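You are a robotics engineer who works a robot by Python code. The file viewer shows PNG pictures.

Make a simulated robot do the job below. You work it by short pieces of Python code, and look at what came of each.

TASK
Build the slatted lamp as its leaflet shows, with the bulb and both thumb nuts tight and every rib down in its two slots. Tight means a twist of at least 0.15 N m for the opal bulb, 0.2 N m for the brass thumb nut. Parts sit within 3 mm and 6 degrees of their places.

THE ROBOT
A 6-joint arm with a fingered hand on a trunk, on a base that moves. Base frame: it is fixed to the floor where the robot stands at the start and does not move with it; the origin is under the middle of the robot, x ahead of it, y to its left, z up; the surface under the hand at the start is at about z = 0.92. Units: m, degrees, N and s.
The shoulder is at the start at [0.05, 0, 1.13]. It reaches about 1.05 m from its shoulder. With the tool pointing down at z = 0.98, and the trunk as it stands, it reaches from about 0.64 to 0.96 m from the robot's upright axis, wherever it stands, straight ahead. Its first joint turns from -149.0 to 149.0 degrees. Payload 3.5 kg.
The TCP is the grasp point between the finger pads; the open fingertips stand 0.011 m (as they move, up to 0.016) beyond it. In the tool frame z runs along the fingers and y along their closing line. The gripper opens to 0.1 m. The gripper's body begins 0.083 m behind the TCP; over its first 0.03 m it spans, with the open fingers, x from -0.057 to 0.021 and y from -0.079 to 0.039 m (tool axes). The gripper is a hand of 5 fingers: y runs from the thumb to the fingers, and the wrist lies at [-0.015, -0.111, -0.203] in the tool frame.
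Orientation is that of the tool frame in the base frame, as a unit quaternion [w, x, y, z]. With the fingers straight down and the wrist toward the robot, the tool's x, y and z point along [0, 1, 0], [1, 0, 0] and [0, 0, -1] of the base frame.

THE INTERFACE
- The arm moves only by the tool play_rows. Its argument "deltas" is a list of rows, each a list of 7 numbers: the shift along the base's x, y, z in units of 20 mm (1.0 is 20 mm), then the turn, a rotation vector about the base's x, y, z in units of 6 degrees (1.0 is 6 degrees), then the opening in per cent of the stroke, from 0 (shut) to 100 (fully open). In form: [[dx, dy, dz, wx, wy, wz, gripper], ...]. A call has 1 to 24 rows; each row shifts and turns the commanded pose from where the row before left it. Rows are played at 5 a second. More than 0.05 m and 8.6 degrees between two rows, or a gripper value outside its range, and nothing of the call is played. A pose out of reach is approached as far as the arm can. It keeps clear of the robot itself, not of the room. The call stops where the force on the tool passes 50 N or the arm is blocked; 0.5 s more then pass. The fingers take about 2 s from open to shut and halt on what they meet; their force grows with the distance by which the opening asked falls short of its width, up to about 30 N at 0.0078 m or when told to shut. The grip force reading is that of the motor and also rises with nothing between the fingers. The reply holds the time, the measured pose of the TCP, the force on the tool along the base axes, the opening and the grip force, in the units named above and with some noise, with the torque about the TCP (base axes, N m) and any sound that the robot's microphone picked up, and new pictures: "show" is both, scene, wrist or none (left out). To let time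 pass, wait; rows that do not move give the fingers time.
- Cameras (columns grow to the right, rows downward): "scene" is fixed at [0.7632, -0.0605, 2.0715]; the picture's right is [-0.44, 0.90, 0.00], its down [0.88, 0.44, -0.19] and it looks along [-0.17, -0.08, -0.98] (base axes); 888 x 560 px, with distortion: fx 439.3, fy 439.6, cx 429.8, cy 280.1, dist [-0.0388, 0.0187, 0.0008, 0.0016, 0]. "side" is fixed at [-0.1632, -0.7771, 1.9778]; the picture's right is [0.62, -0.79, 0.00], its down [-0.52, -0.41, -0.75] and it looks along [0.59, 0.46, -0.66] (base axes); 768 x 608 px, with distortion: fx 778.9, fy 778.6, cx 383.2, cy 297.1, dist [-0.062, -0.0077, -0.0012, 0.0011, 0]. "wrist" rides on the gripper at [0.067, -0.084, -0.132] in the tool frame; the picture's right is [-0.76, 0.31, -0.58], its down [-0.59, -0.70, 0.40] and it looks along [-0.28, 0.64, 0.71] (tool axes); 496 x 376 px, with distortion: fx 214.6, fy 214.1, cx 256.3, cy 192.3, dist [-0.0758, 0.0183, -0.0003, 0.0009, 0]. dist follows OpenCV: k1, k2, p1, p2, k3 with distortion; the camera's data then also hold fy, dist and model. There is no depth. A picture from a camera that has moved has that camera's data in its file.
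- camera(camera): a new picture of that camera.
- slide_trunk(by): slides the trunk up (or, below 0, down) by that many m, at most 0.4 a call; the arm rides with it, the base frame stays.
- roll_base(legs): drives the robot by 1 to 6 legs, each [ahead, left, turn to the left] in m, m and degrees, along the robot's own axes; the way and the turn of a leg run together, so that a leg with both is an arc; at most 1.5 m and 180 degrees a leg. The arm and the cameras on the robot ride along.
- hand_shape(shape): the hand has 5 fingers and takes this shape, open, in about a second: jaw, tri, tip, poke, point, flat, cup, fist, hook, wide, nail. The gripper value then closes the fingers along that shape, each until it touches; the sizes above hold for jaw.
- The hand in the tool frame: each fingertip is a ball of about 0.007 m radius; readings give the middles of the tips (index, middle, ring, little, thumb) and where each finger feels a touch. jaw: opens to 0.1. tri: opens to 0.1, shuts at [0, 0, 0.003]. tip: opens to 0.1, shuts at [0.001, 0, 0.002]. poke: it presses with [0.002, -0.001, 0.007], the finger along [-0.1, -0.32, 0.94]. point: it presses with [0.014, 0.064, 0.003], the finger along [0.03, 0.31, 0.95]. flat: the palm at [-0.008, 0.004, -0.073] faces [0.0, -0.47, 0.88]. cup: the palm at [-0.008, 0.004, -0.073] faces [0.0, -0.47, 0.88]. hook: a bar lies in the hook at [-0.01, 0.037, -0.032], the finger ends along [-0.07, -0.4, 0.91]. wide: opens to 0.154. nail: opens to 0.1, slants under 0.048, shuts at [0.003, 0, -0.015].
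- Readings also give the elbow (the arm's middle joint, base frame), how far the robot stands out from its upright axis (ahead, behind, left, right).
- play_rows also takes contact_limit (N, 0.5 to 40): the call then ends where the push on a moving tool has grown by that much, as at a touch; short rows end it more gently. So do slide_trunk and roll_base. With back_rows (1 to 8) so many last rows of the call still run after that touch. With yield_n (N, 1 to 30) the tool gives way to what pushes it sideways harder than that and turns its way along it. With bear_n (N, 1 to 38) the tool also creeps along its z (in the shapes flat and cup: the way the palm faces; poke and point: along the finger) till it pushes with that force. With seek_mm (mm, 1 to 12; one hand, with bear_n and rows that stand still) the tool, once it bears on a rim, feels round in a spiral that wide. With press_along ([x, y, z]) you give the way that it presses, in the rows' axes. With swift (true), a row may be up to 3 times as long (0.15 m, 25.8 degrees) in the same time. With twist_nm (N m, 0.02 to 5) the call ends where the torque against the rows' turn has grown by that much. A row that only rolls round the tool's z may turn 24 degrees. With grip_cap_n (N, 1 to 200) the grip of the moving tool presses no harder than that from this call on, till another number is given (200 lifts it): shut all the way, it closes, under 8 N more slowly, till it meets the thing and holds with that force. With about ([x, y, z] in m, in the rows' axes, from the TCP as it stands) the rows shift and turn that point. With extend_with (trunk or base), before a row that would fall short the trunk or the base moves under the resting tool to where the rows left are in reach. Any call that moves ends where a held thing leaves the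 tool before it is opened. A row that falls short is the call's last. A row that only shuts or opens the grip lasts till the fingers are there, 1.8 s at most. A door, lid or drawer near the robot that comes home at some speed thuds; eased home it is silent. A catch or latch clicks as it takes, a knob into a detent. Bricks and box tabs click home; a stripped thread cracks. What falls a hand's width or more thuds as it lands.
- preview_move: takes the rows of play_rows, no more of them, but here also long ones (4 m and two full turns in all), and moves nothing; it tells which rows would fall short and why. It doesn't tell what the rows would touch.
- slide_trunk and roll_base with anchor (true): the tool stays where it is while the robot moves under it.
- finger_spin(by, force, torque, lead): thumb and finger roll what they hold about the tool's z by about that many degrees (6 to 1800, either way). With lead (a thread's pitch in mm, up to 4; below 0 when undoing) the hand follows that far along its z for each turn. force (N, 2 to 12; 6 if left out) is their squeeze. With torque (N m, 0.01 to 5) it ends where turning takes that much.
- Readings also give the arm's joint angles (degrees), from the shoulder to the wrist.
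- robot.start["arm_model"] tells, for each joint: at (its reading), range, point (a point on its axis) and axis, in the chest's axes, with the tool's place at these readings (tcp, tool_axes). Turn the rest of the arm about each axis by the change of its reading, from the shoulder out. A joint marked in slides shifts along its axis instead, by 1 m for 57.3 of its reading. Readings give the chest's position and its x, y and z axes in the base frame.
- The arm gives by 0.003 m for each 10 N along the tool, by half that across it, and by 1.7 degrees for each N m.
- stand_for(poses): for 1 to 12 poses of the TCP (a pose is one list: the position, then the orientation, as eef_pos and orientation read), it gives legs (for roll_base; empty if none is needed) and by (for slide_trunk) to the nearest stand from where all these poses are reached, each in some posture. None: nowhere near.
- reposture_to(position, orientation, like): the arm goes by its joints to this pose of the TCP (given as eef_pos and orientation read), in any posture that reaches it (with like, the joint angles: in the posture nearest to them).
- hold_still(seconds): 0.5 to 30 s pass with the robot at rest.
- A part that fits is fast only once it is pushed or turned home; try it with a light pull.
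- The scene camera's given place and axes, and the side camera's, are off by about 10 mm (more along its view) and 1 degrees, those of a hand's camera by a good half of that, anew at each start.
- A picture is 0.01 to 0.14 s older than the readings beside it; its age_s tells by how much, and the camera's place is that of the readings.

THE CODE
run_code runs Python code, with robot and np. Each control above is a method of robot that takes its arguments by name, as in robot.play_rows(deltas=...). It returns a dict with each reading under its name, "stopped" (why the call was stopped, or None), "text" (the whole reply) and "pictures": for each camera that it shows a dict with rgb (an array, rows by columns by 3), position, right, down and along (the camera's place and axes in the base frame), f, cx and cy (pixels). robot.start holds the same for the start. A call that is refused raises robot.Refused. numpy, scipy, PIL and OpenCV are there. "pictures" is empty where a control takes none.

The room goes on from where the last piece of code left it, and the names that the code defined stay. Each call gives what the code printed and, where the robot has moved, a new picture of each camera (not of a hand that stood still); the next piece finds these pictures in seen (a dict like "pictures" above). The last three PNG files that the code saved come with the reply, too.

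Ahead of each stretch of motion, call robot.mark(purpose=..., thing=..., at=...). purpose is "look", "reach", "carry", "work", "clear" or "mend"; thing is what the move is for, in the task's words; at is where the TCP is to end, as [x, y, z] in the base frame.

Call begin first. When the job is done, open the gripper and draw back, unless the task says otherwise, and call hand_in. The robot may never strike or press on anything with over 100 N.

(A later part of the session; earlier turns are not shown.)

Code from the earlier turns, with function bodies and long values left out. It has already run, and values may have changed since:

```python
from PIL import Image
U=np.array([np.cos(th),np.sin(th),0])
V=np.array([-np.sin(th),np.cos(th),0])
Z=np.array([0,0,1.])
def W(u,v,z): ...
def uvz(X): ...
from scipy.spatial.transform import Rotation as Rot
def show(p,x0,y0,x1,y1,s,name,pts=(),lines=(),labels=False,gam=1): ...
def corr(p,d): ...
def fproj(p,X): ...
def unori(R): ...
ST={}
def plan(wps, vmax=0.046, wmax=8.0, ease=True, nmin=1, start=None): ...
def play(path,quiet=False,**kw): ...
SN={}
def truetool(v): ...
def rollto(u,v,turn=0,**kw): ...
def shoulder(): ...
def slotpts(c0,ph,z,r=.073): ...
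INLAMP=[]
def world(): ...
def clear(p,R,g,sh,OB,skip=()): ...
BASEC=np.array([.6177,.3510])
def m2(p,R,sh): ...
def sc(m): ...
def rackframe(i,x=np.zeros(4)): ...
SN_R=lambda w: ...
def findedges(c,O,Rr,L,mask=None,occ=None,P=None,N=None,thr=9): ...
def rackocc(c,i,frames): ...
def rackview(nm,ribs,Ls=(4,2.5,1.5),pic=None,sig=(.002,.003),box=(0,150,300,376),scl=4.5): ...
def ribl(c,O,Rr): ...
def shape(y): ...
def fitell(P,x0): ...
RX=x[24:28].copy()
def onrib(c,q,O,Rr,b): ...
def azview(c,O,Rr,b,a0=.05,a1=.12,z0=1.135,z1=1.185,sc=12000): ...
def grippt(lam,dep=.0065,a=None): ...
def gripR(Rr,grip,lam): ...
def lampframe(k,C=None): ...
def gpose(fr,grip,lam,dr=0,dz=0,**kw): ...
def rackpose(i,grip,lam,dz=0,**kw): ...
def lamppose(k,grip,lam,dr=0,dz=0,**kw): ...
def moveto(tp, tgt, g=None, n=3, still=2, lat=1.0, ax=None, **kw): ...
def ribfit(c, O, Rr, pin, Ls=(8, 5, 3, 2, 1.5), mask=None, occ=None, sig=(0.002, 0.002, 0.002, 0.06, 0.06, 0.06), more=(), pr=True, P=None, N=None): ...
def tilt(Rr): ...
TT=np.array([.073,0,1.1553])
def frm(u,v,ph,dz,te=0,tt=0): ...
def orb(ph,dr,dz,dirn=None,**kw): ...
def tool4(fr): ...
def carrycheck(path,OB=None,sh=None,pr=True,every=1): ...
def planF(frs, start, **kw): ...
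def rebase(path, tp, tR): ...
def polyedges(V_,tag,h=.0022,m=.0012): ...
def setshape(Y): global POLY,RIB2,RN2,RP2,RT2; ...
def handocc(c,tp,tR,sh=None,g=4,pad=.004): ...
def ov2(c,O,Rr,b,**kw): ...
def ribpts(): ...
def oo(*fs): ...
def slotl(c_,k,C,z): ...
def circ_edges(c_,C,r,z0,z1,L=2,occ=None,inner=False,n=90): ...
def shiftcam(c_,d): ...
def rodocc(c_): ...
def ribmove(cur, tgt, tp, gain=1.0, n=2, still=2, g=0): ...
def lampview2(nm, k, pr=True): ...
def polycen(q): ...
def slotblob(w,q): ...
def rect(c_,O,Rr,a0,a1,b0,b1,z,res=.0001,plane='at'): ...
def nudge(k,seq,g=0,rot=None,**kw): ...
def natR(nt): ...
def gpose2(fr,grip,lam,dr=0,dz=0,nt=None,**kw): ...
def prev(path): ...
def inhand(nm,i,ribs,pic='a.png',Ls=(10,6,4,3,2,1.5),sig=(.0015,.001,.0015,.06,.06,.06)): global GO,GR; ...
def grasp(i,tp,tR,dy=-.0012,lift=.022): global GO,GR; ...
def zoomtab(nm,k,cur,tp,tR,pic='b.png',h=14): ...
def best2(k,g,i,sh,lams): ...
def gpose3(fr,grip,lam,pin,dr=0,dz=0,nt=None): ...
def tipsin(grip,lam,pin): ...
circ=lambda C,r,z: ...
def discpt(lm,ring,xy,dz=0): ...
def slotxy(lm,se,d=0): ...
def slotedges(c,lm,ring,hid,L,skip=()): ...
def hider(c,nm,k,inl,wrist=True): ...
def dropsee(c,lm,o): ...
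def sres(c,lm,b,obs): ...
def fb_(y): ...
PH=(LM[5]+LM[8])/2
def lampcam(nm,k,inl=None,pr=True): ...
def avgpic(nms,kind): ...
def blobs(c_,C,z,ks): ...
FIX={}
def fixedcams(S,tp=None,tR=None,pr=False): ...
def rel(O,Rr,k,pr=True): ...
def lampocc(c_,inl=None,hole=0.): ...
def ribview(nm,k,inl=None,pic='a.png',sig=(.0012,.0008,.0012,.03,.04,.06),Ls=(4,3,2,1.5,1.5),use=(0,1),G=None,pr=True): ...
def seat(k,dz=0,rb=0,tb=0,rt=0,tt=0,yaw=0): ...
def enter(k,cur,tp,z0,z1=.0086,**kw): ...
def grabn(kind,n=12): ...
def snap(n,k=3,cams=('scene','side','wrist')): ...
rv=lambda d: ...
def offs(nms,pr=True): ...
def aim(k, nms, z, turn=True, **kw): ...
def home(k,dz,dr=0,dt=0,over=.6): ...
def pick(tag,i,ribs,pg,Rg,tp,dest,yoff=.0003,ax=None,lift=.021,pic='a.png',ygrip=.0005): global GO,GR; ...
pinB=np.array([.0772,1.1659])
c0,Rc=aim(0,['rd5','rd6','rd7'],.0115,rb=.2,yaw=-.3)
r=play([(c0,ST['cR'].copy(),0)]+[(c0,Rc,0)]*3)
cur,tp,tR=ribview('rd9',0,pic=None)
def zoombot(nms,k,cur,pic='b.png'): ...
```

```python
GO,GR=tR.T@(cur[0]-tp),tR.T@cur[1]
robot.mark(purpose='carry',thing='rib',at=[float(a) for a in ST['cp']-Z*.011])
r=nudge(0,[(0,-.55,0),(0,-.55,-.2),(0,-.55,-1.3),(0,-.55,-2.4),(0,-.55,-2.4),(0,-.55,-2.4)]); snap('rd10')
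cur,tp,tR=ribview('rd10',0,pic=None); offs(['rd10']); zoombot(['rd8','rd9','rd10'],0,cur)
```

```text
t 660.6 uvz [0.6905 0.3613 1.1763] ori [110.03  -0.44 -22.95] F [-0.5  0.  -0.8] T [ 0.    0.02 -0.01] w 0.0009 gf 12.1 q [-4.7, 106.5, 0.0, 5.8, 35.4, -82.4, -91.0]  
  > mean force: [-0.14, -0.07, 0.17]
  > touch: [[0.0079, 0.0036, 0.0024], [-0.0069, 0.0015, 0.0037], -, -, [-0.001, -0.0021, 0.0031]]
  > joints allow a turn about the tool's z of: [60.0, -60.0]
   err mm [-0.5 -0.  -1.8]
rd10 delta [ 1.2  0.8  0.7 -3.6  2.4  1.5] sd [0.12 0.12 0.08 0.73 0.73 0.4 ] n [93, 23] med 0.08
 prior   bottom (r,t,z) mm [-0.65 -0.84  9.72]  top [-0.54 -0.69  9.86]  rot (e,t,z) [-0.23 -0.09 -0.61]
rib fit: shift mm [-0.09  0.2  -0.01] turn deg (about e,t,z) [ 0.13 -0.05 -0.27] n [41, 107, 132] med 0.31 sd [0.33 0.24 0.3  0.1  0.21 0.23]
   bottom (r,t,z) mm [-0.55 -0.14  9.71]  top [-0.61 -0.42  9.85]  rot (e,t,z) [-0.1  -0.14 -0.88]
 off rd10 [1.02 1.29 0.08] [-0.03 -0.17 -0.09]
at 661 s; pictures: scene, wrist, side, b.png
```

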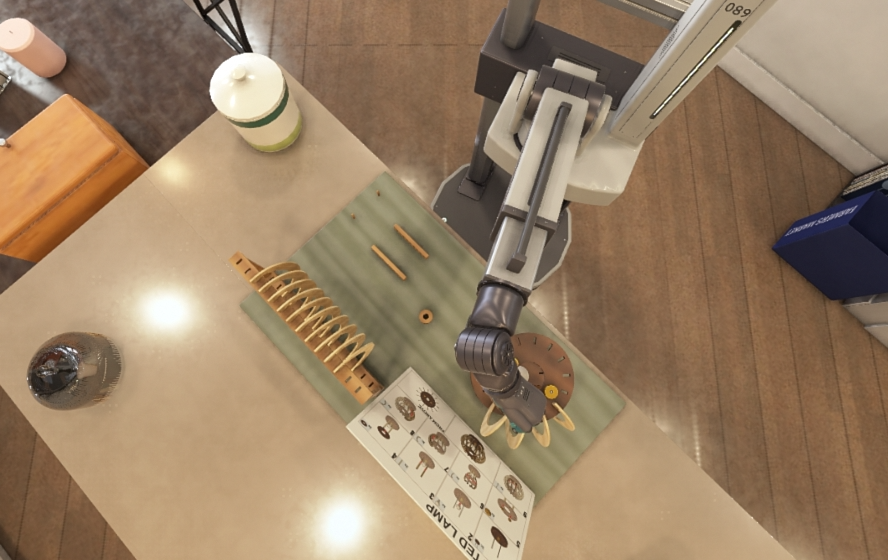

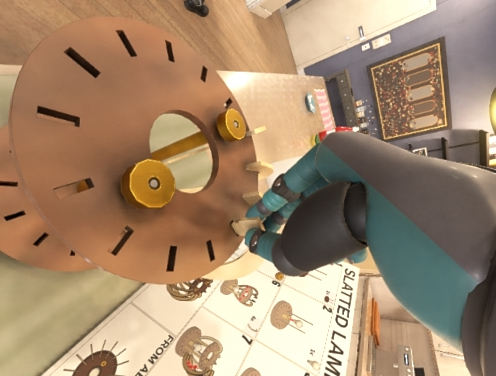

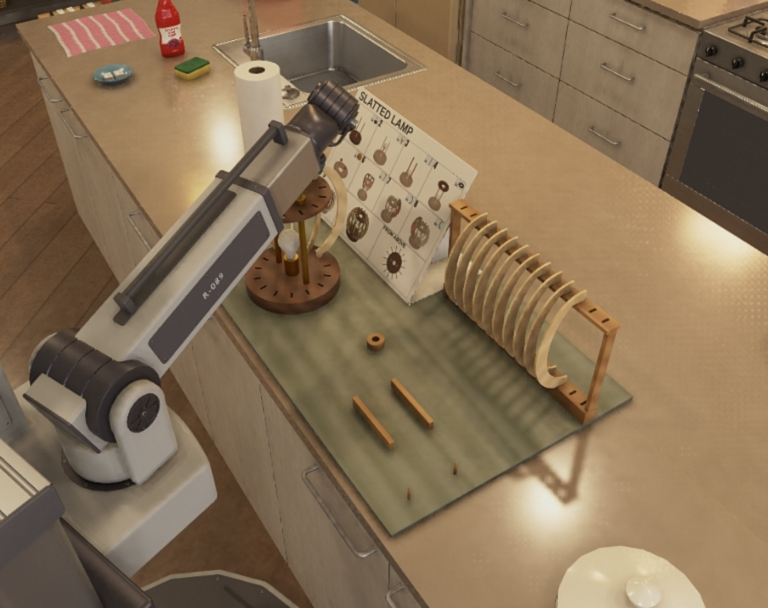

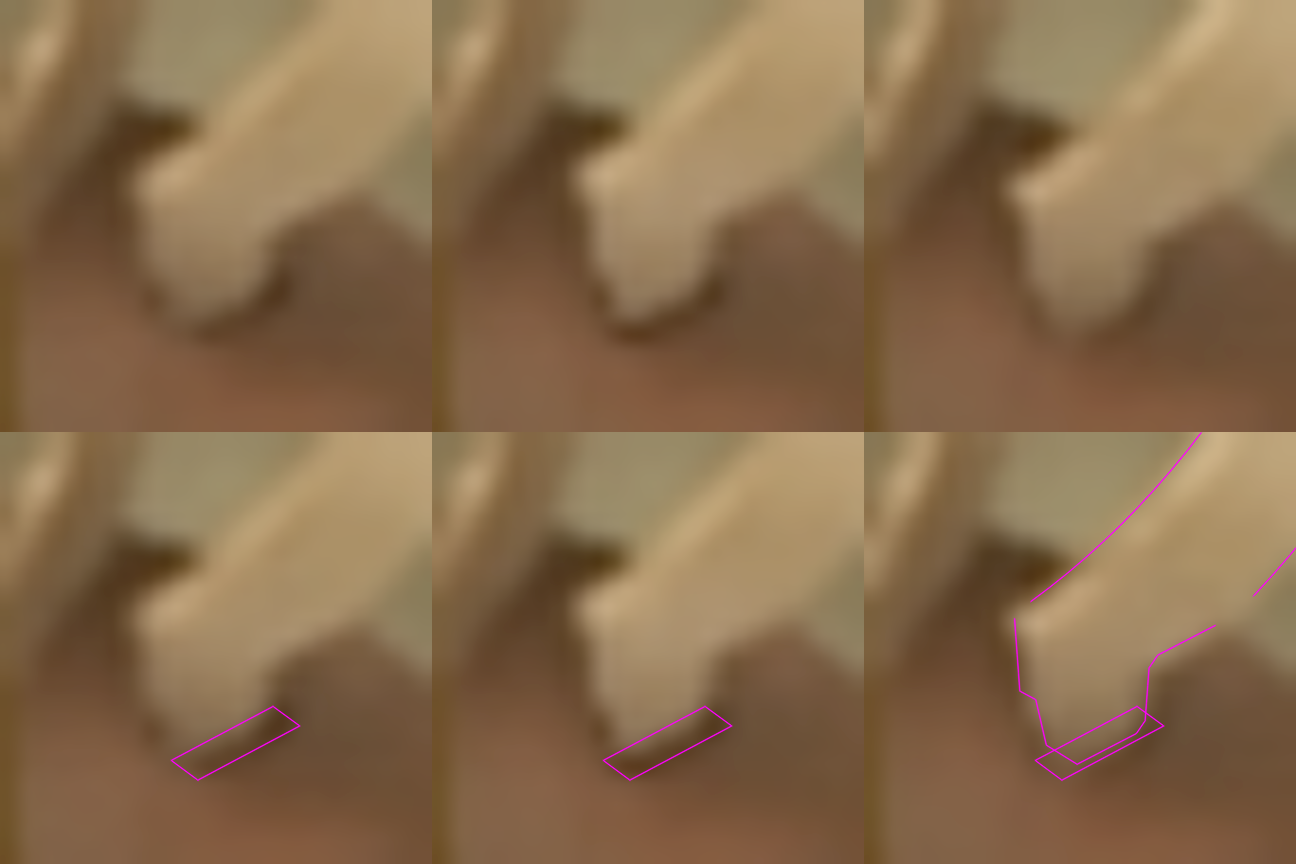

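```python
def home(k,dz,dr=0,dt=0,over=.5,lim=3.5):
    robot.mark(purpose='work',thing='rib',at=[float(a) for a in ST['cp']-Z*dz*1e-3])
    return nudge(k,[(dr*.6,dt,-dz*.2),(dr,dt,-dz*.55),(dr,dt,-dz*.88)]+[(dr,dt,-dz-over)]*3,contact_limit=lim)
r=home(0,8.6,dr=.3,dt=.1); snap('rd11'); cur,tp,tR=ribview('rd11',0); offs(['rd11']);
```

```text
t 662.1 uvz [0.691  0.3611 1.1679] ori [110.03  -0.44 -22.95] F [0.6 0.2 1.5] T [-0.05  0.02  0.  ] w 0.0003 gf 11.4 q [-4.7, 105.6, 0.0, 5.7, 35.4, -81.7, -91.5]  
  > mean force: [0.31, 0.22, 1.45]
  > touch: [[0.0091, 0.0041, 0.0015], [-0.0059, 0.0014, 0.0043], -, -, [0.0004, -0.0015, 0.0031]]
  > joints allow a turn about the tool's z of: [60.0, -70.0]
   err mm [-0.3 -0.3 -1.1]
rd11 delta [ 1.6 -0.8  0.9 -3.8  1.6  2.6] sd [0.11 0.12 0.07 0.77 0.67 0.36] n [104, 28] med 0.11
 prior   bottom (r,t,z) mm [-0.27 -0.66  0.97]  top [-0.21 -0.54  1.11]  rot (e,t,z) [-0.21 -0.1  -0.6 ]
rib fit: shift mm [-0.88 -0.25 -1.33] turn deg (about e,t,z) [ 0.58 -0.86 -0.56] n [24, 110, 118] med 0.21 sd [0.39 0.32 0.44 0.11 0.25 0.29]
   bottom (r,t,z) mm [ 2.07  1.25 -0.39]  top [-0.8  -0.55 -0.28]  rot (e,t,z) [ 0.36 -0.96 -1.16]
 off rd11 [1.04 1.34 0.43] [-0.02 -0.18 -0.08]
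at 662 s; pictures: scene, wrist, side, a.png
```

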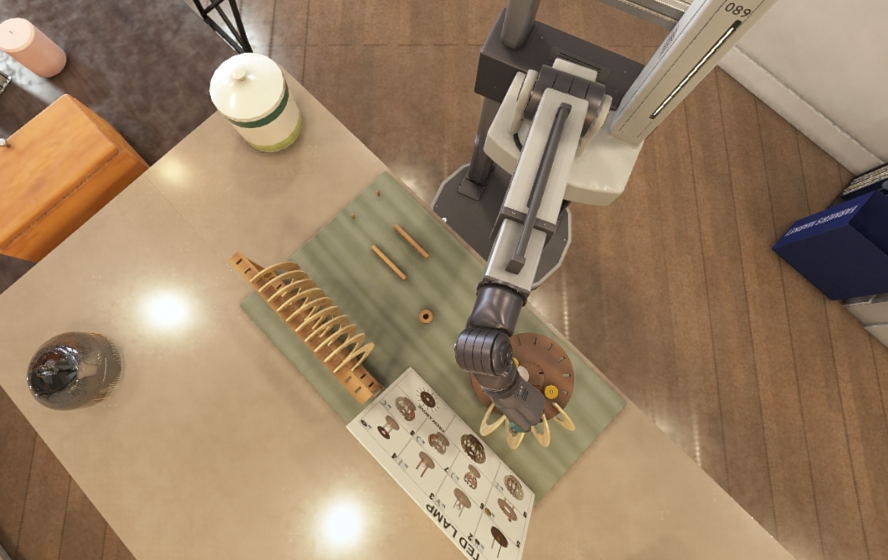

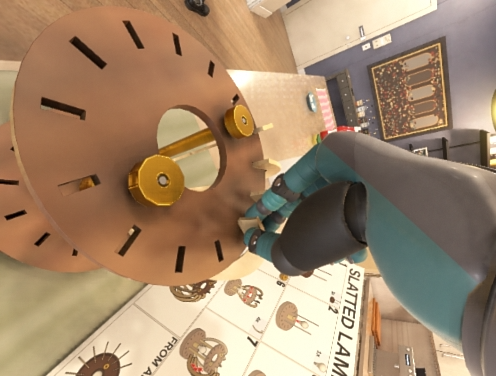

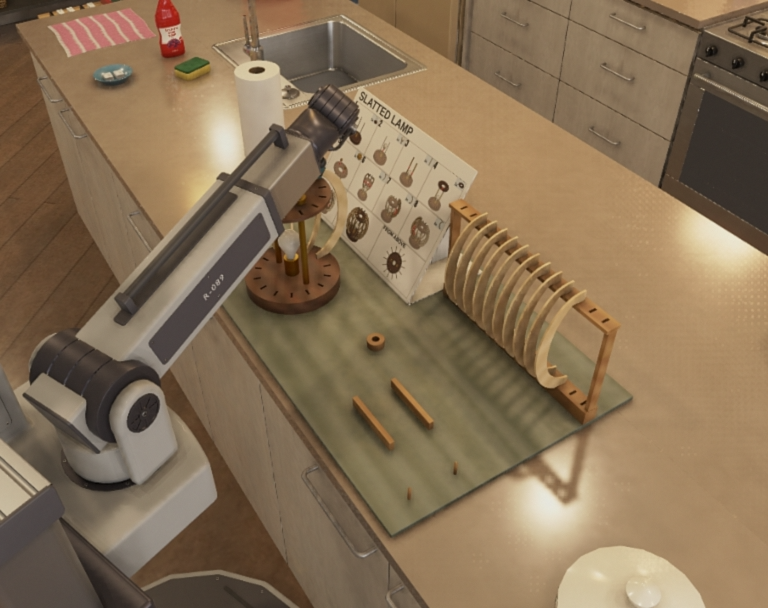

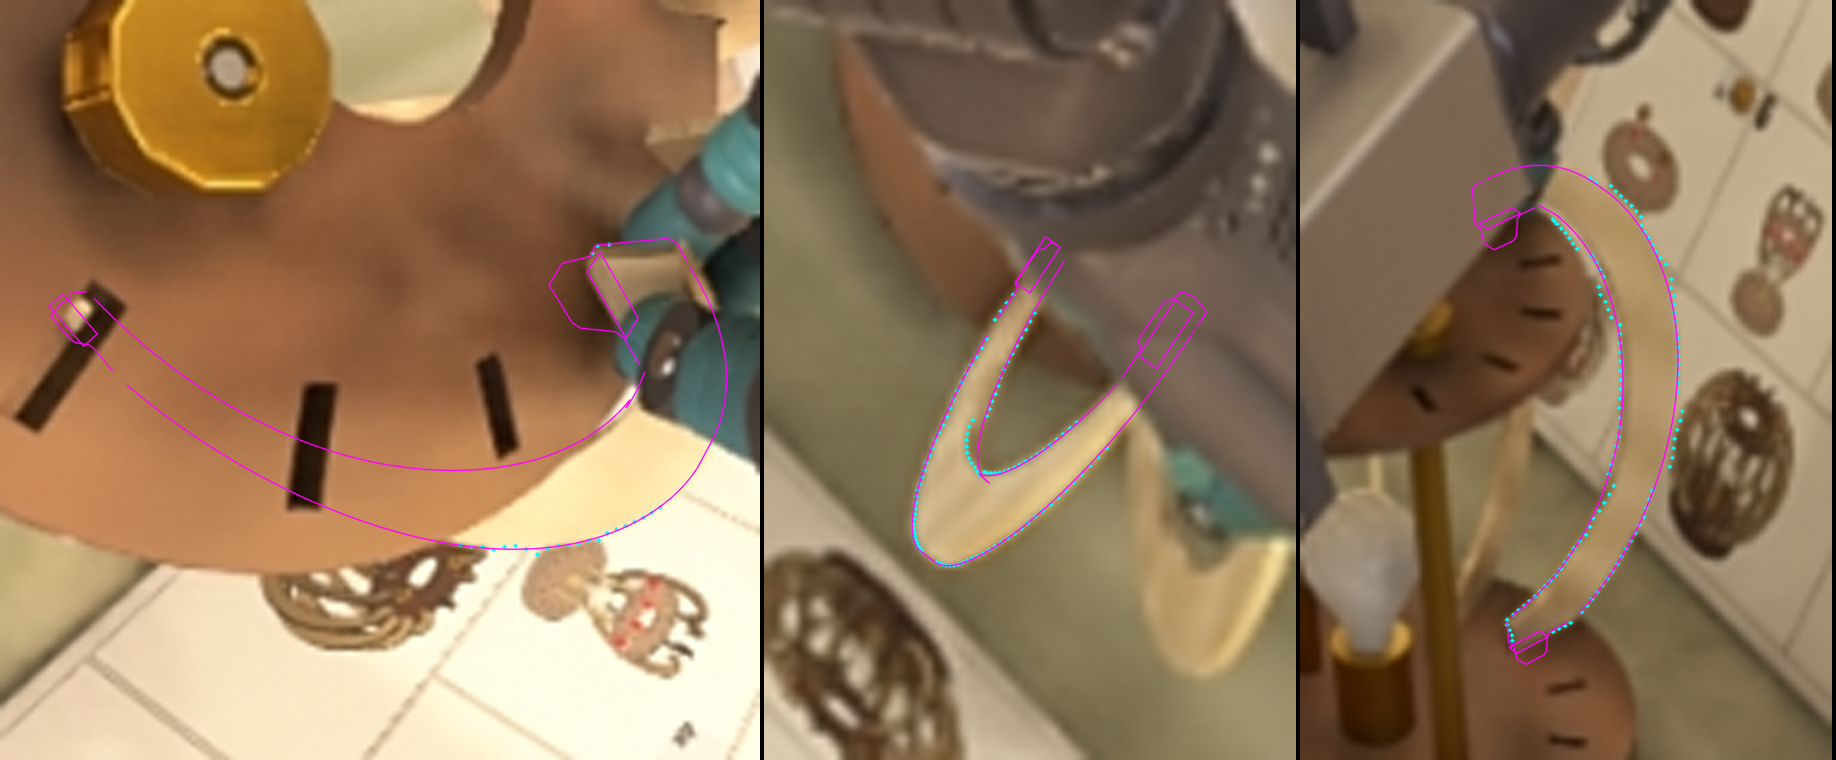

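```python
INLAMP.append(0)
for tag,nmr,i,nml,k,d in(('a',None,13,'ra12',3,0),('b','rb2',12,'rb7',2,(0,-.0012,0)),('c','rc2',0,'rc11',1,None),('d','rd2',1,'rd11',0,None)):
    p_,R_=truetool(nml); O,Rr=seat(k,0); a=Rr.T@(p_+R_@[0,0,.003]-O); yl=R_.T@(O+Rr@[a[0],0,a[2]]-p_)
    s=''
    if nmr:
        p2,R2=truetool(nmr); O,Rr=rackframe(i,RX); s=(Rr.T@(p2+R2@[0,0,.003]-O)*1e3).round(2)
    print(tag,'lamp (a,t,z)',(a*1e3).round(2),'rib plane y',(yl[1]*1e3).round(2),'rack before the last shift',s)
print(grippt(30),grippt(22),pinB,RX)
```

```text
a lamp (a,t,z) [  97.12    1.67 1158.36] rib plane y 1.65 rack before the last shift 
b lamp (a,t,z) [  89.56    0.64 1162.65] rib plane y 0.64 rack before the last shift [  89.89   -0.74 1163.03]
c lamp (a,t,z) [  78.5     0.42 1165.45] rib plane y -0.42 rack before the last shift [  77.47   -0.37 1165.76]
d lamp (a,t,z) [  77.14   -0.83 1166.71] rib plane y 0.81 rack before the last shift [  77.7    -0.16 1166.26]
[0.0981 1.1593] [0.0898 1.1635] [0.0772 1.1659] [-0.0004 -0.0013 -0.0024 -0.0001]
at 662 s; pictures: none, as the robot has not moved
```

```python
NT=np.array([-.12,.992,.035]); NT/=np.linalg.norm(NT)
seqk=[(13,'B',2),(12,'B',3),(11,'B',4),(4,'A',11),(5,'A',10),(6,'A',9),(7,'A',8),(10,'B',5),(9,'B',6),(8,'B',7),(8,'A',7)]
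def marg(k,g,i,l,sh):
    ml=np.min([m2(*gpose2(lampframe(k),g,l,dr,dz),sh) for dr,dz in((0,0),(0,.018),(.012,.02))],0); mr=np.min([m2(*gpose2(rackframe(i,RX),g,l,0,dz),sh) for dz in(0,.025)],0); return ml,mr
for sv in(0.0107,-.12,-.17,-.21,-.25):
    sh=W(.159,sv,1.2065); print('shoulder v',sv)
    for k,g,i in seqk:
        c_=[(round(min(sc(a),sc(b))),l) for l in range(10,41,5) for a,b in[marg(k,g,i,l,sh)]]; print('  ',k,g,i,[a for a,_ in c_])
```

```text
shoulder v 0.0107
   13 B 2 [5, 4, 4, 4, 4, 5, 6]
   12 B 3 [27, 30, 31, 30, 28, 27, 26]
   11 B 4 [-8, -9, -10, -10, -10, -10, -10]
   4 A 11 [-8, -1, 6, 13, 21, 28, 27]
   5 A 10 [-8, -3, -4, -4, -4, -4, -4]
   6 A 9 [-11, -18, -24, -31, -37, -43, -49]
   7 A 8 [-8, -14, -24, -35, -46, -57, -68]
   10 B 5 [-29, -36, -42, -49, -55, -61, -66]
   9 B 6 [-28, -39, -50, -61, -72, -82, -93]
   8 B 7 [-5, -15, -26, -37, -48, -59, -69]
   8 A 7 [-15, -9, -3, -14, -26, -37, -49]
shoulder v -0.12
   13 B 2 [21, 20, 20, 20, 21, 20, 18]
   12 B 3 [20, 24, 28, 32, 34, 35, 28]
   11 B 4 [19, 19, 16, 13, 11, 9, 7]
   4 A 11 [-6, -1, 5, 11, 18, 26, 25]
   5 A 10 [-7, -1, 5, 11, 18, 26, 34]
   6 A 9 [-7, -2, 5, 11, 12, 8, 5]
   7 A 8 [-8, -2, 5, 4, -6, -16, -25]
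   10 B 5 [9, 0, -8, -17, -25, -33, -40]
   9 B 6 [16, 7, -5, -16, -28, -39, -49]
   8 B 7 [7, 10, 13, 16, 7, -3, -12]
   8 A 7 [-11, -6, 0, 6, 3, -8, -20]
shoulder v -0.17
   13 B 2 [19, 23, 26, 26, 25, 23, 21]
   12 B 3 [17, 21, 25, 29, 33, 35, 33]
   11 B 4 [16, 20, 23, 26, 23, 20, 17]
   4 A 11 [-5, 0, 5, 11, 17, 25, 24]
   5 A 10 [-6, -1, 5, 11, 18, 25, 33]
   6 A 9 [-7, -1, 5, 11, 18, 26, 26]
   7 A 8 [-7, -2, 5, 11, 12, 3, -6]
   10 B 5 [15, 17, 8, -1, -10, -18, -26]
   9 B 6 [13, 17, 15, 3, -8, -19, -30]
   8 B 7 [6, 9, 12, 15, 18, 19, 10]
   8 A 7 [-10, -5, 1, 7, 14, 6, -5]
shoulder v -0.21
   13 B 2 [17, 20, 24, 27, 21, 16, 11]
   12 B 3 [15, 19, 23, 26, 30, 34, 37]
   11 B 4 [14, 18, 21, 25, 28, 30, 27]
   4 A 11 [-4, 1, 6, 11, 17, 18, 11]
   5 A 10 [-5, 0, 5, 11, 17, 24, 32]
   6 A 9 [-6, -1, 5, 11, 17, 25, 33]
   7 A 8 [-6, -1, 5, 11, 18, 19, 10]
   10 B 5 [13, 16, 20, 12, 3, -5, -14]
   9 B 6 [12, 15, 18, 20, 8, -3, -13]
   8 B 7 [6, 9, 12, 15, 18, 21, 23]
   8 A 7 [-8, -3, 2, 8, 15, 19, 8]
shoulder v -0.25
   13 B 2 [15, 18, 21, 16, 11, 6, 2]
   12 B 3 [14, 17, 20, 24, 28, 31, 34]
   11 B 4 [12, 16, 19, 22, 26, 29, 33]
   4 A 11 [-2, 2, 7, 12, 6, -1, -7]
   5 A 10 [-4, 1, 6, 11, 17, 24, 31]
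   6 A 9 [-4, 0, 5, 11, 17, 24, 32]
   7 A 8 [-5, 0, 5, 11, 17, 25, 27]
   10 B 5 [11, 14, 18, 21, 17, 9, 0]
   9 B 6 [10, 13, 16, 20, 23, 14, 4]
   8 B 7 [5, 8, 11, 14, 17, 20, 23]
   8 A 7 [-7, -2, 3, 9, 15, 23, 22]
at 662 s; pictures: none, as the robot has not moved
```

```python
c0,R0_=ST['cp'].copy(),ST['cR'].copy(); c1=c0+Z*.0008; o1=unori(R0_); p1=c1-R0_[:,2]*.012+Z*.018; p2=W(.715,.335,1.213)
pa=[(c1,R0_,0),(c1,R0_,14)]; pb=plan([(uvz(p1),(o1[0]-2,o1[1],-23.5),14),(uvz(p2),(80,0,-22),12)],start=(c1,R0_,14))
sh=shoulder(); OB=world(); print([m2(p,R,sh).round().tolist() for p,R,g in pb],min(clear(p,R,g,sh,OB)[0] for p,R,g in pb))
print(min(clear(p2-V*d,pb[-1][1],12,sh-V*d,OB)[0] for d in np.arange(0,.23,.02)),ST['r']['stands out'])
robot.mark(purpose='clear',thing='rib',at=[float(a) for a in p2]); r=play(pa+pb)
lam=25; PIN=grippt(lam); pg,Rg=gpose2(rackframe(2,RX),'B',lam)
robot.mark(purpose='reach',thing='rib',at=[float(a) for a in pg]); r=rollto(.1115,-.226)
```

```text
[[6.0, 99.0], [5.0, 92.0], [7.0, 86.0], [10.0, 84.0], [14.0, 84.0], [16.0, 85.0]] (0.012199293680894535, 'index', 'lampribs')
(0.03635039927196704, 'index', 'lampribs') [0.704, 0.35, 0.314, 0.312]
t 665.0 uvz [0.7151 0.3359 1.2122] ori [ 79.71  -0.02 -22.3 ] F [-0.3 -0.7 -0.2] T [ 0.   -0.03  0.  ] w 0.0126 gf 0.1 q [-6.3, 110.7, 0.0, 4.9, 19.1, -72.7, -61.1]  
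  > joints allow a turn about the tool's z of: [170.0, -30.0]
   err mm [ 0.1  0.9 -0.8]
t 667.1 uvz [0.7178 0.1131 1.2122] ori [ 79.71  -0.02 -22.3 ] F [-0.2  0.3  0.3] T [-0.01 -0.01  0.01] w 0.0126 gf 0.0 q [-6.3, 110.7, 0.0, 4.9, 19.1, -72.7, -61.2]  
leg [-0.071 -0.209  0.   ] robot uv [ 0.1108 -0.2292] 0.3 shoulder [ 0.1586 -0.2106  1.2056]
at 667 s; pictures: scene, wrist, side
```

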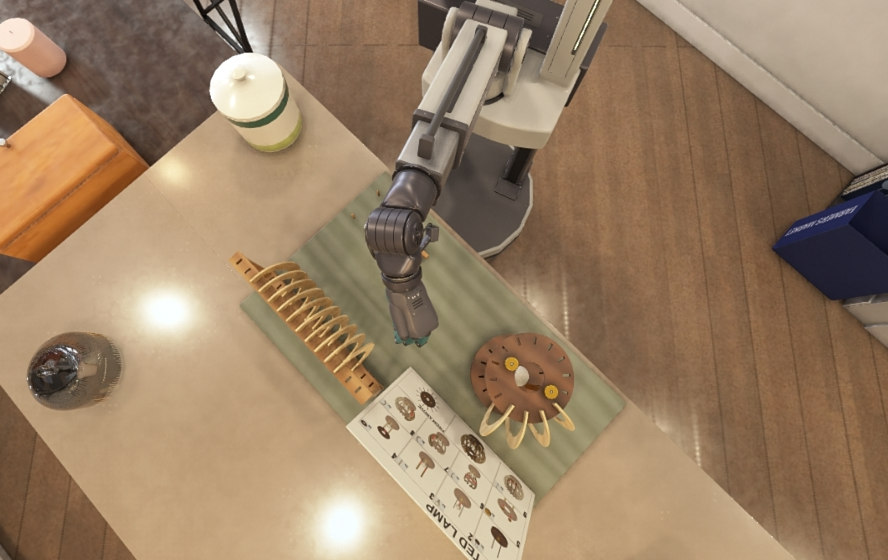

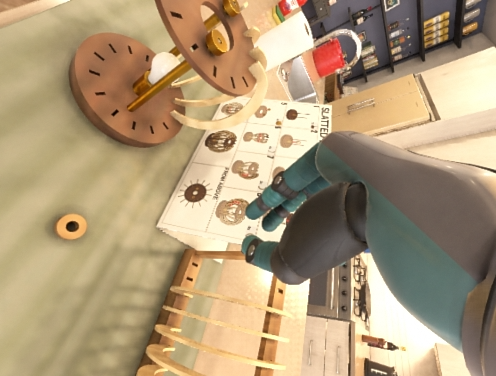

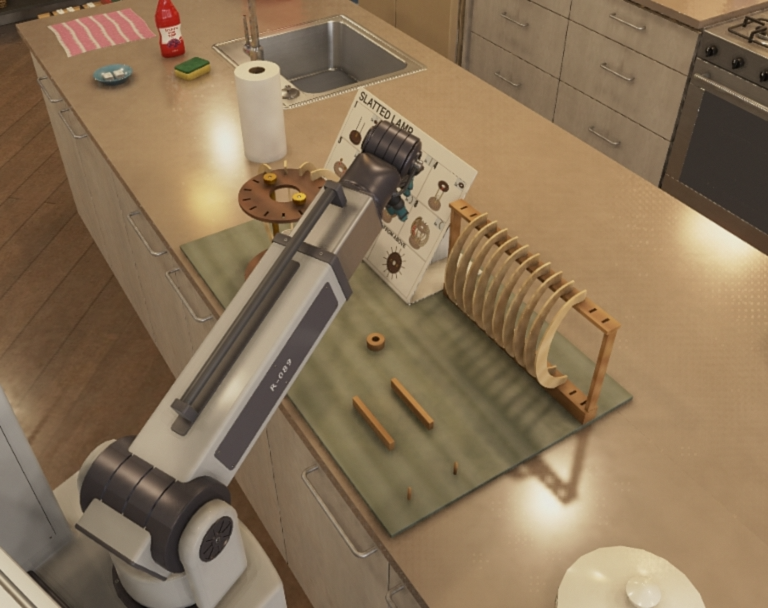

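```python
lam=26; PIN=grippt(lam); pg,Rg=gpose2(rackframe(2,RX),'B',lam); ph_=pg-Rg[:,2]*.028; o2=unori(Rg); print(o2,uvz(ph_),tipsin('B',lam,PIN))
sh=shoulder(); OB=world()
pb=plan([((.79,-.03,1.212),(0,0,2),11),(uvz(ph_+Z*.010-U*.008+V*.012),(o2[0]+4,o2[1],o2[2]-1),10.5),(uvz(ph_),o2,10.5)],wmax=8.3)
print(len(pb),[m2(p,R,sh).round().tolist() for p,R,g in pb]); print(min(clear(p,R,g,sh,OB)[0] for p,R,g in pb),clear(pg,Rg,10.5,sh,OB)[:4]); prev(pb)
```

```text
[-82.8924   5.3349  25.5577] [ 0.8337 -0.1802  1.1894] {'index': ([0.0859, 1.166], 0.0), 'middle': ([0.1014, 1.1583], 0.0), 'thumb': ([0.0944, 1.1615], 0.0)}
22 [[20.0, 86.0], [27.0, 89.0], [27.0, 92.0], [27.0, 95.0], [27.0, 97.0], [27.0, 99.0], [27.0, 101.0], [27.0, 102.0], [27.0, 103.0], [27.0, 103.0], [27.0, 102.0], [27.0, 100.0], [27.0, 97.0], [28.0, 93.0], [28.0, 90.0], [28.0, 88.0], [29.0, 88.0], [30.0, 91.0], [30.0, 96.0], [31.0, 104.0], [28.0, 115.0], [28.0, 121.0]]
(0.01686084144370759, 'index', 'ribs') [(0.0005906750969021379, 'thumb', 'ribs'), (0.0017780793026544181, 'thumb', 'rackframe'), (0.002408765798479641, 'index', 'rackframe'), (0.003220322782575019, 'index', 'ribs')]
every row is in reach
fingertips at the last pose, as now bent (base frame): [[0.735, -0.456, 1.191], [0.719, -0.453, 1.183], [0.696, -0.413, 1.215], [0.684, -0.411, 1.218], [0.733, -0.428, 1.186]]
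at 667 s; pictures: scene, wrist, side
```

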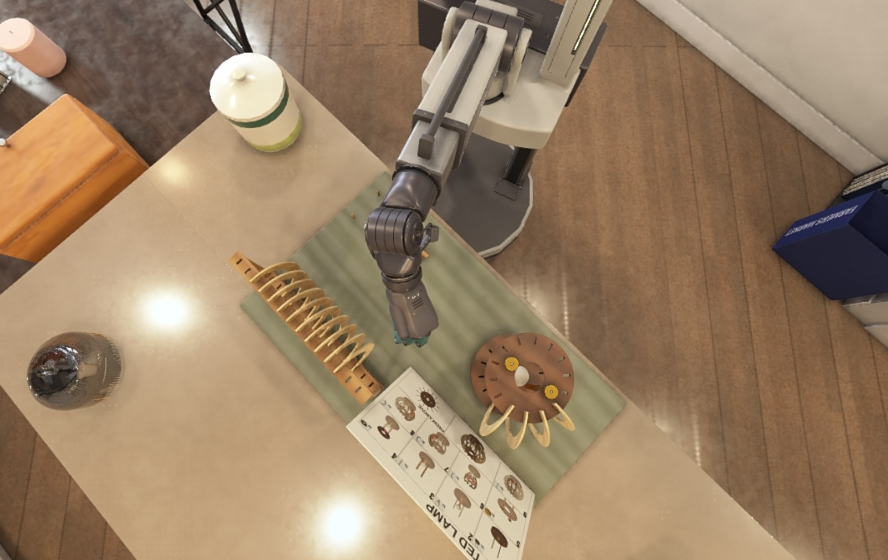

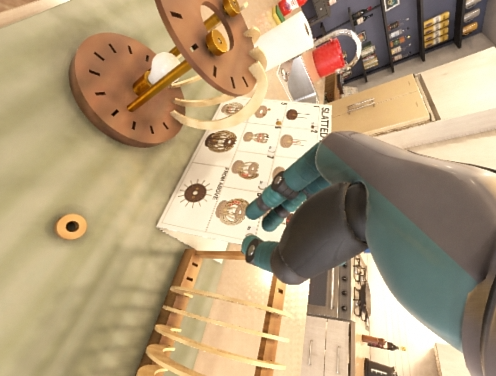

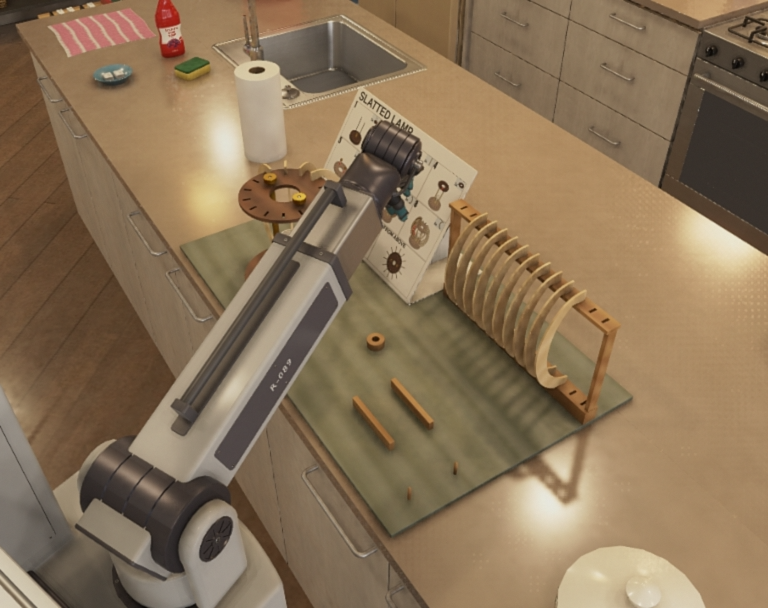

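```python
r=play(pb+[pb[-1]]*2); snap('re1'); c,D=rackview('re1',[2,3,4,5],Ls=(6,4,2.5,1.5),pic='a.png',box=(0,100,330,376),scl=3.5); tp,tR=truetool('re1'); print(uvz(tp).round(4),unori(tR).round(1),(Rg.T@(pg-tp)*1e3).round(1))
```

```text
t 672.4 uvz [ 0.8324 -0.18    1.1894] ori [-82.97   5.43  25.56] F [ 0.4  0.4 -0.2] T [ 0.01 -0.01  0.01] w 0.0107 gf 0.1 q [4.4, 104.3, 0.0, 7.0, -45.3, -86.9, 102.9]  
  > mean force: [-0.05, -0.29, 0.21]
  > joints allow a turn about the tool's z of: [60.0, -240.0]
   err mm [-1.3  0.2 -0. ]
re1 delta [ 0.8  0.7 -1.2  0.  -0.6  1.8] n 421 med |res| 0.11
[ 0.8332 -0.179   1.1883] [-82.8   5.5  25.6] [ 0.8  1.3 27.3]
at 672 s; pictures: scene, wrist, side, a.png
```

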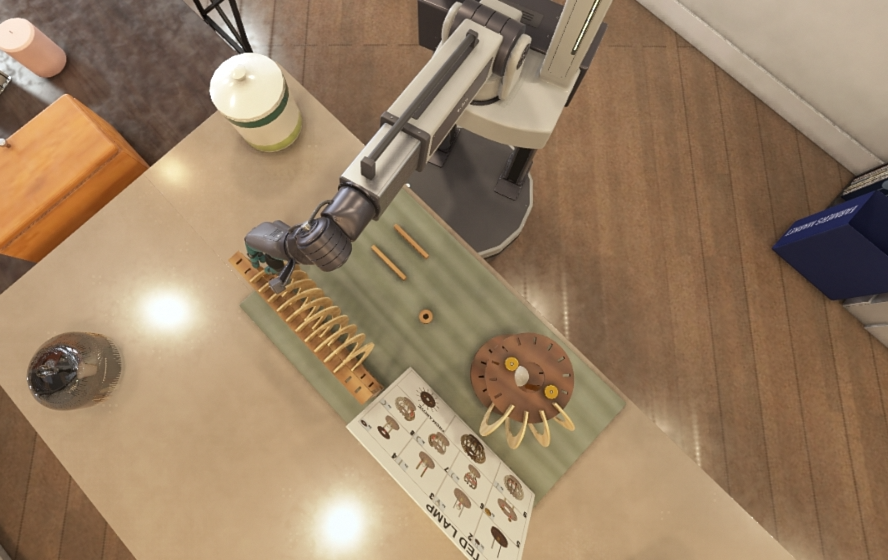

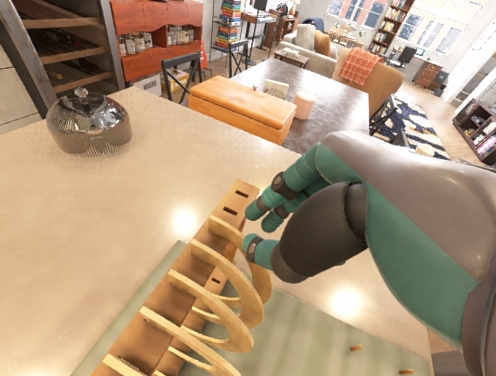

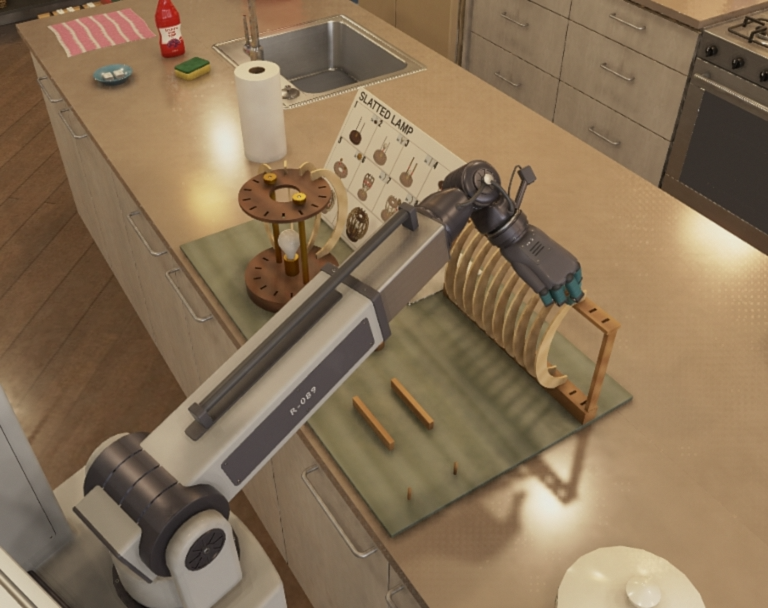

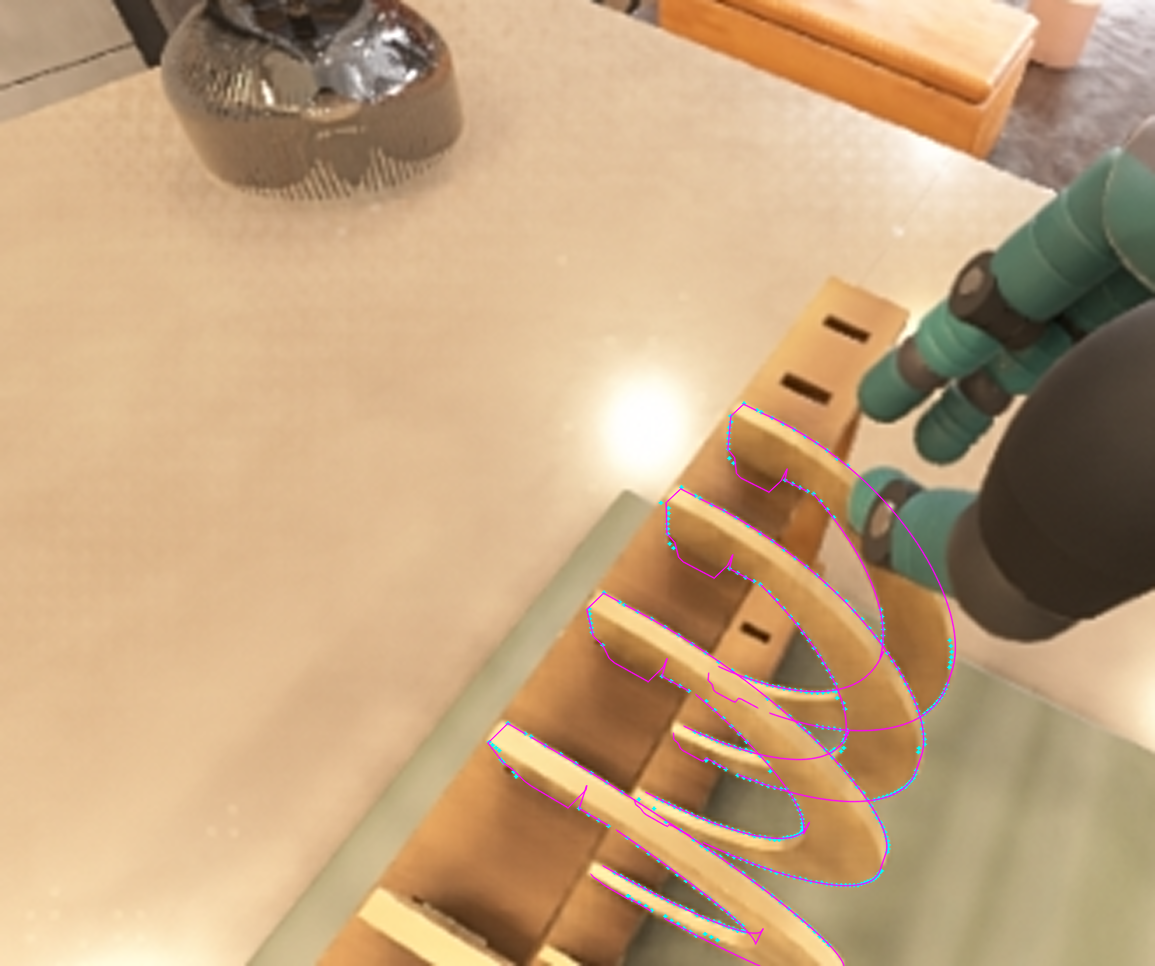

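```python
res=pick('re',2,[2,3,4,5],pg,Rg,tp,gpose2(lampframe(13),'B',lam)[0])
if res:
    cur,tp,tR=res; phi=PH+13*360/14; v0=uvz(cur[0]+cur[1]@TT)[1]
    frs=[frm(.83,v0,181,.023),frm(.785,v0+.006,190,.027),frm(.765,-.07,228,.028),frm(.748,.09,280,.028),frm(.728,.24,322,.026),orb(phi-12,.028,.024,phi-6),orb(phi-2,.009,.021,phi-1),orb(phi,.002,.018),seat(13,.0135)]
    path=planF(frs,cur,wmax=8.2); print(len(path),carrycheck(path))
```

```text
t 673.5 uvz [ 0.8471 -0.183   1.1662] ori [-82.97   5.43  25.56] F [-0.9 -0.1 -0.4] T [-0.   -0.02 -0.02] w 0.0107 gf 0.0 q [4.9, 102.0, 0.0, 7.4, -45.3, -84.8, 104.2]  
  > mean force: [-0.22, -0.12, 0.22]
  > joints allow a turn about the tool's z of: [80.0, -250.0]
   err mm [ 0.6 -0.2  0.8]
re2 delta [-0.6  0.9 -0.  -0.2  0.4 -0.3] n 343 med |res| 0.13
left to go (tool xyz) mm [-0.9 -0.7  0.9]
t 675.8 uvz [ 0.8461 -0.1819  1.1644] ori [-82.87   5.32  25.66] F [ 2.2 -2.  -0.1] T [ 0.03  0.   -0.05] w 0.0016 gf 12.1 q [4.8, 101.9, 0.0, 7.3, -45.4, -84.8, 104.5]  
  > mean force: [0.26, -1.28, -0.14]
  > touch: [[0.0095, 0.0022, 0.0017], [-0.0072, -0.0001, 0.0032], -, -, [0.0001, -0.0034, 0.0023]]
  > joints allow a turn about the tool's z of: [80.0, -250.0]
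   err mm [ 0.1 -0.3  0.2]
t 677.3 uvz [ 0.8446 -0.1815  1.187 ] ori [-82.84   5.46  25.56] F [-0.2 -0.1  0.2] T [ 0.01 -0.01 -0.01] w 0.0011 gf 11.7 q [4.7, 103.8, 0.0, 7.6, -45.2, -86.2, 103.0]  
  > mean force: [0.06, 0.02, -0.04]
  > touch: [[0.0092, 0.002, 0.0015], [-0.0082, 0.0012, 0.003], -, -, [0.0004, -0.0028, 0.0019]]
  > joints allow a turn about the tool's z of: [60.0, -240.0]
   err mm [-1.4  0.2  1.8]
[[0.0088, 0.005, 0.0012], [-0.0072, 0.0061, 0.0029], [-0.0224, -0.0187, -0.0549], [-0.0313, -0.0176, -0.062], [0.0002, -0.0074, 0.0021]]
re3 delta [ 0.1  0.7 -1.3 -2.3  0.1  1.5] n 321 med |res| 0.13
rib fit: shift mm [-0.3  -0.16 -0.22] turn deg (about e,t,z) [ 1.77 -0.46  5.87] n [72] med 0.18 sd [0.21 0.41 0.56 0.08 0.25 0.42]
normal [-0.017  0.998  0.055] pin in tool [0.2 0.3 3.3] top tab [ 0.867  -0.1787  1.1759] bottom [ 0.8656 -0.1846  0.9822]
[ 0.826 -0.179  1.186] [-87.   4.  26.] [ 26. 121.] [(10, 'rib', 'rackframe'), (21, 'rib', 'ribs'), (19, 'thumb', 'ribs')]
[ 0.788 -0.178  1.189] [-86.   4.  26.] [25. 83.] [(20, 'rib', 'ribs'), (24, 'rib', 'slats'), (44, 'thumb', 'ribs')]
[ 0.762 -0.176  1.192] [-78.   4.  26.] [29. 43.] [(18, 'rib', 'ribs'), (27, 'rib', 'slats'), (65, 'thumb', 'ribs')]
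[ 0.756 -0.165  1.192] [-70.   4.  26.] [30. 24.] [(18, 'rib', 'ribs'), (27, 'rib', 'slats'), (69, 'index', 'ribs')]
[ 0.752 -0.147  1.192] [-62.   4.  26.] [30. 11.] [(23, 'rib', 'ribs'), (27, 'rib', 'slats'), (69, 'index', 'ribs')]
[ 0.751 -0.125  1.192] [-54.   4.  26.] [29.  3.] [(27, 'rib', 'ribs'), (27, 'rib', 'slats'), (70, 'index', 'ribs')]
[ 0.75  -0.102  1.192] [-47.   4.  26.] [29. -1.] [(27, 'rib', 'slats'), (30, 'rib', 'ribs'), (70, 'index', 'ribs')]
[ 0.749 -0.08   1.192] [-39.   4.  26.] [29. -3.] [(28, 'rib', 'slats'), (33, 'rib', 'ribs'), (70, 'index', 'ribs')]
[ 0.749 -0.059  1.192] [-31.   4.  26.] [29. -2.] [(28, 'rib', 'slats'), (36, 'rib', 'ribs'), (69, 'index', 'ribs')]
[ 0.749 -0.037  1.192] [-23.   4.  26.] [29.  3.] [(28, 'rib', 'slats'), (39, 'rib', 'ribs'), (69, 'index', 'ribs')]
[ 0.75  -0.014  1.192] [-15.   4.  26.] [30. 11.] [(28, 'rib', 'slats'), (42, 'rib', 'ribs'), (68, 'index', 'ribs')]
[0.75  0.009 1.192] [-7.  4. 26.] [30. 22.] [(28, 'rib', 'slats'), (42, 'rib', 'ribs'), (67, 'index', 'ribs')]
[0.751 0.034 1.192] [ 1.  4. 26.] [30. 36.] [(28, 'rib', 'slats'), (38, 'rib', 'ribs'), (67, 'index', 'ribs')]
[0.751 0.06  1.192] [ 9.  4. 26.] [31. 53.] [(28, 'rib', 'slats'), (31, 'rib', 'ribs'), (66, 'curled', 'ribs')]
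[0.751 0.087 1.192] [17.  4. 26.] [32. 73.] [(24, 'rib', 'ribs'), (27, 'rib', 'slats'), (62, 'curled', 'ribs')]
[0.751 0.115 1.192] [25.  4. 26.] [32. 95.] [(17, 'rib', 'ribs'), (27, 'rib', 'slats'), (58, 'curled', 'ribs')]
[0.751 0.144 1.192] [33.  4. 26.] [ 33. 120.] [(27, 'rib', 'ribs'), (27, 'rib', 'slats'), (60, 'curled', 'ribs')]
[0.75  0.175 1.191] [40.  4. 26.] [ 34. 147.] [(26, 'rib', 'slats'), (45, 'rib', 'leaflet'), (67, 'curled', 'rackframe')]
[0.748 0.206 1.191] [48.  4. 26.] [ 34. 156.] [(26, 'rib', 'slats'), (44, 'rib', 'leaflet'), (70, 'curled', 'rackframe')]
[0.743 0.239 1.19 ] [56.  4. 26.] [ 35. 127.] [(25, 'rib', 'slats'), (46, 'rib', 'leaflet'), (78, 'index', 'lamp')]
[0.734 0.274 1.189] [64.  4. 26.] [ 35. 100.] [(21, 'rib', 'lamp'), (24, 'rib', 'slats'), (53, 'index', 'lamp')]
[0.721 0.31  1.187] [72.  4. 26.] [32. 73.] [(12, 'rib', 'lamp'), (22, 'rib', 'slats'), (30, 'thumb', 'lamp')]
[0.71  0.324 1.181] [75.  4. 26.] [32. 69.] [(6, 'rib', 'lamp'), (16, 'rib', 'slats'), (18, 'thumb', 'lamp')]
[0.709 0.324 1.178] [75.  3. 26.] [32. 71.] [(3, 'rib', 'lamp'), (13, 'rib', 'slats'), (14, 'thumb', 'lamp')]
24 (array([25.2, -2.7]), (0.00252493288938208, 'rib', 'lamp'), (0.01424817505972735, 'thumb', 'lamp'))
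at 677 s; pictures: scene, wrist, side, a.png
```

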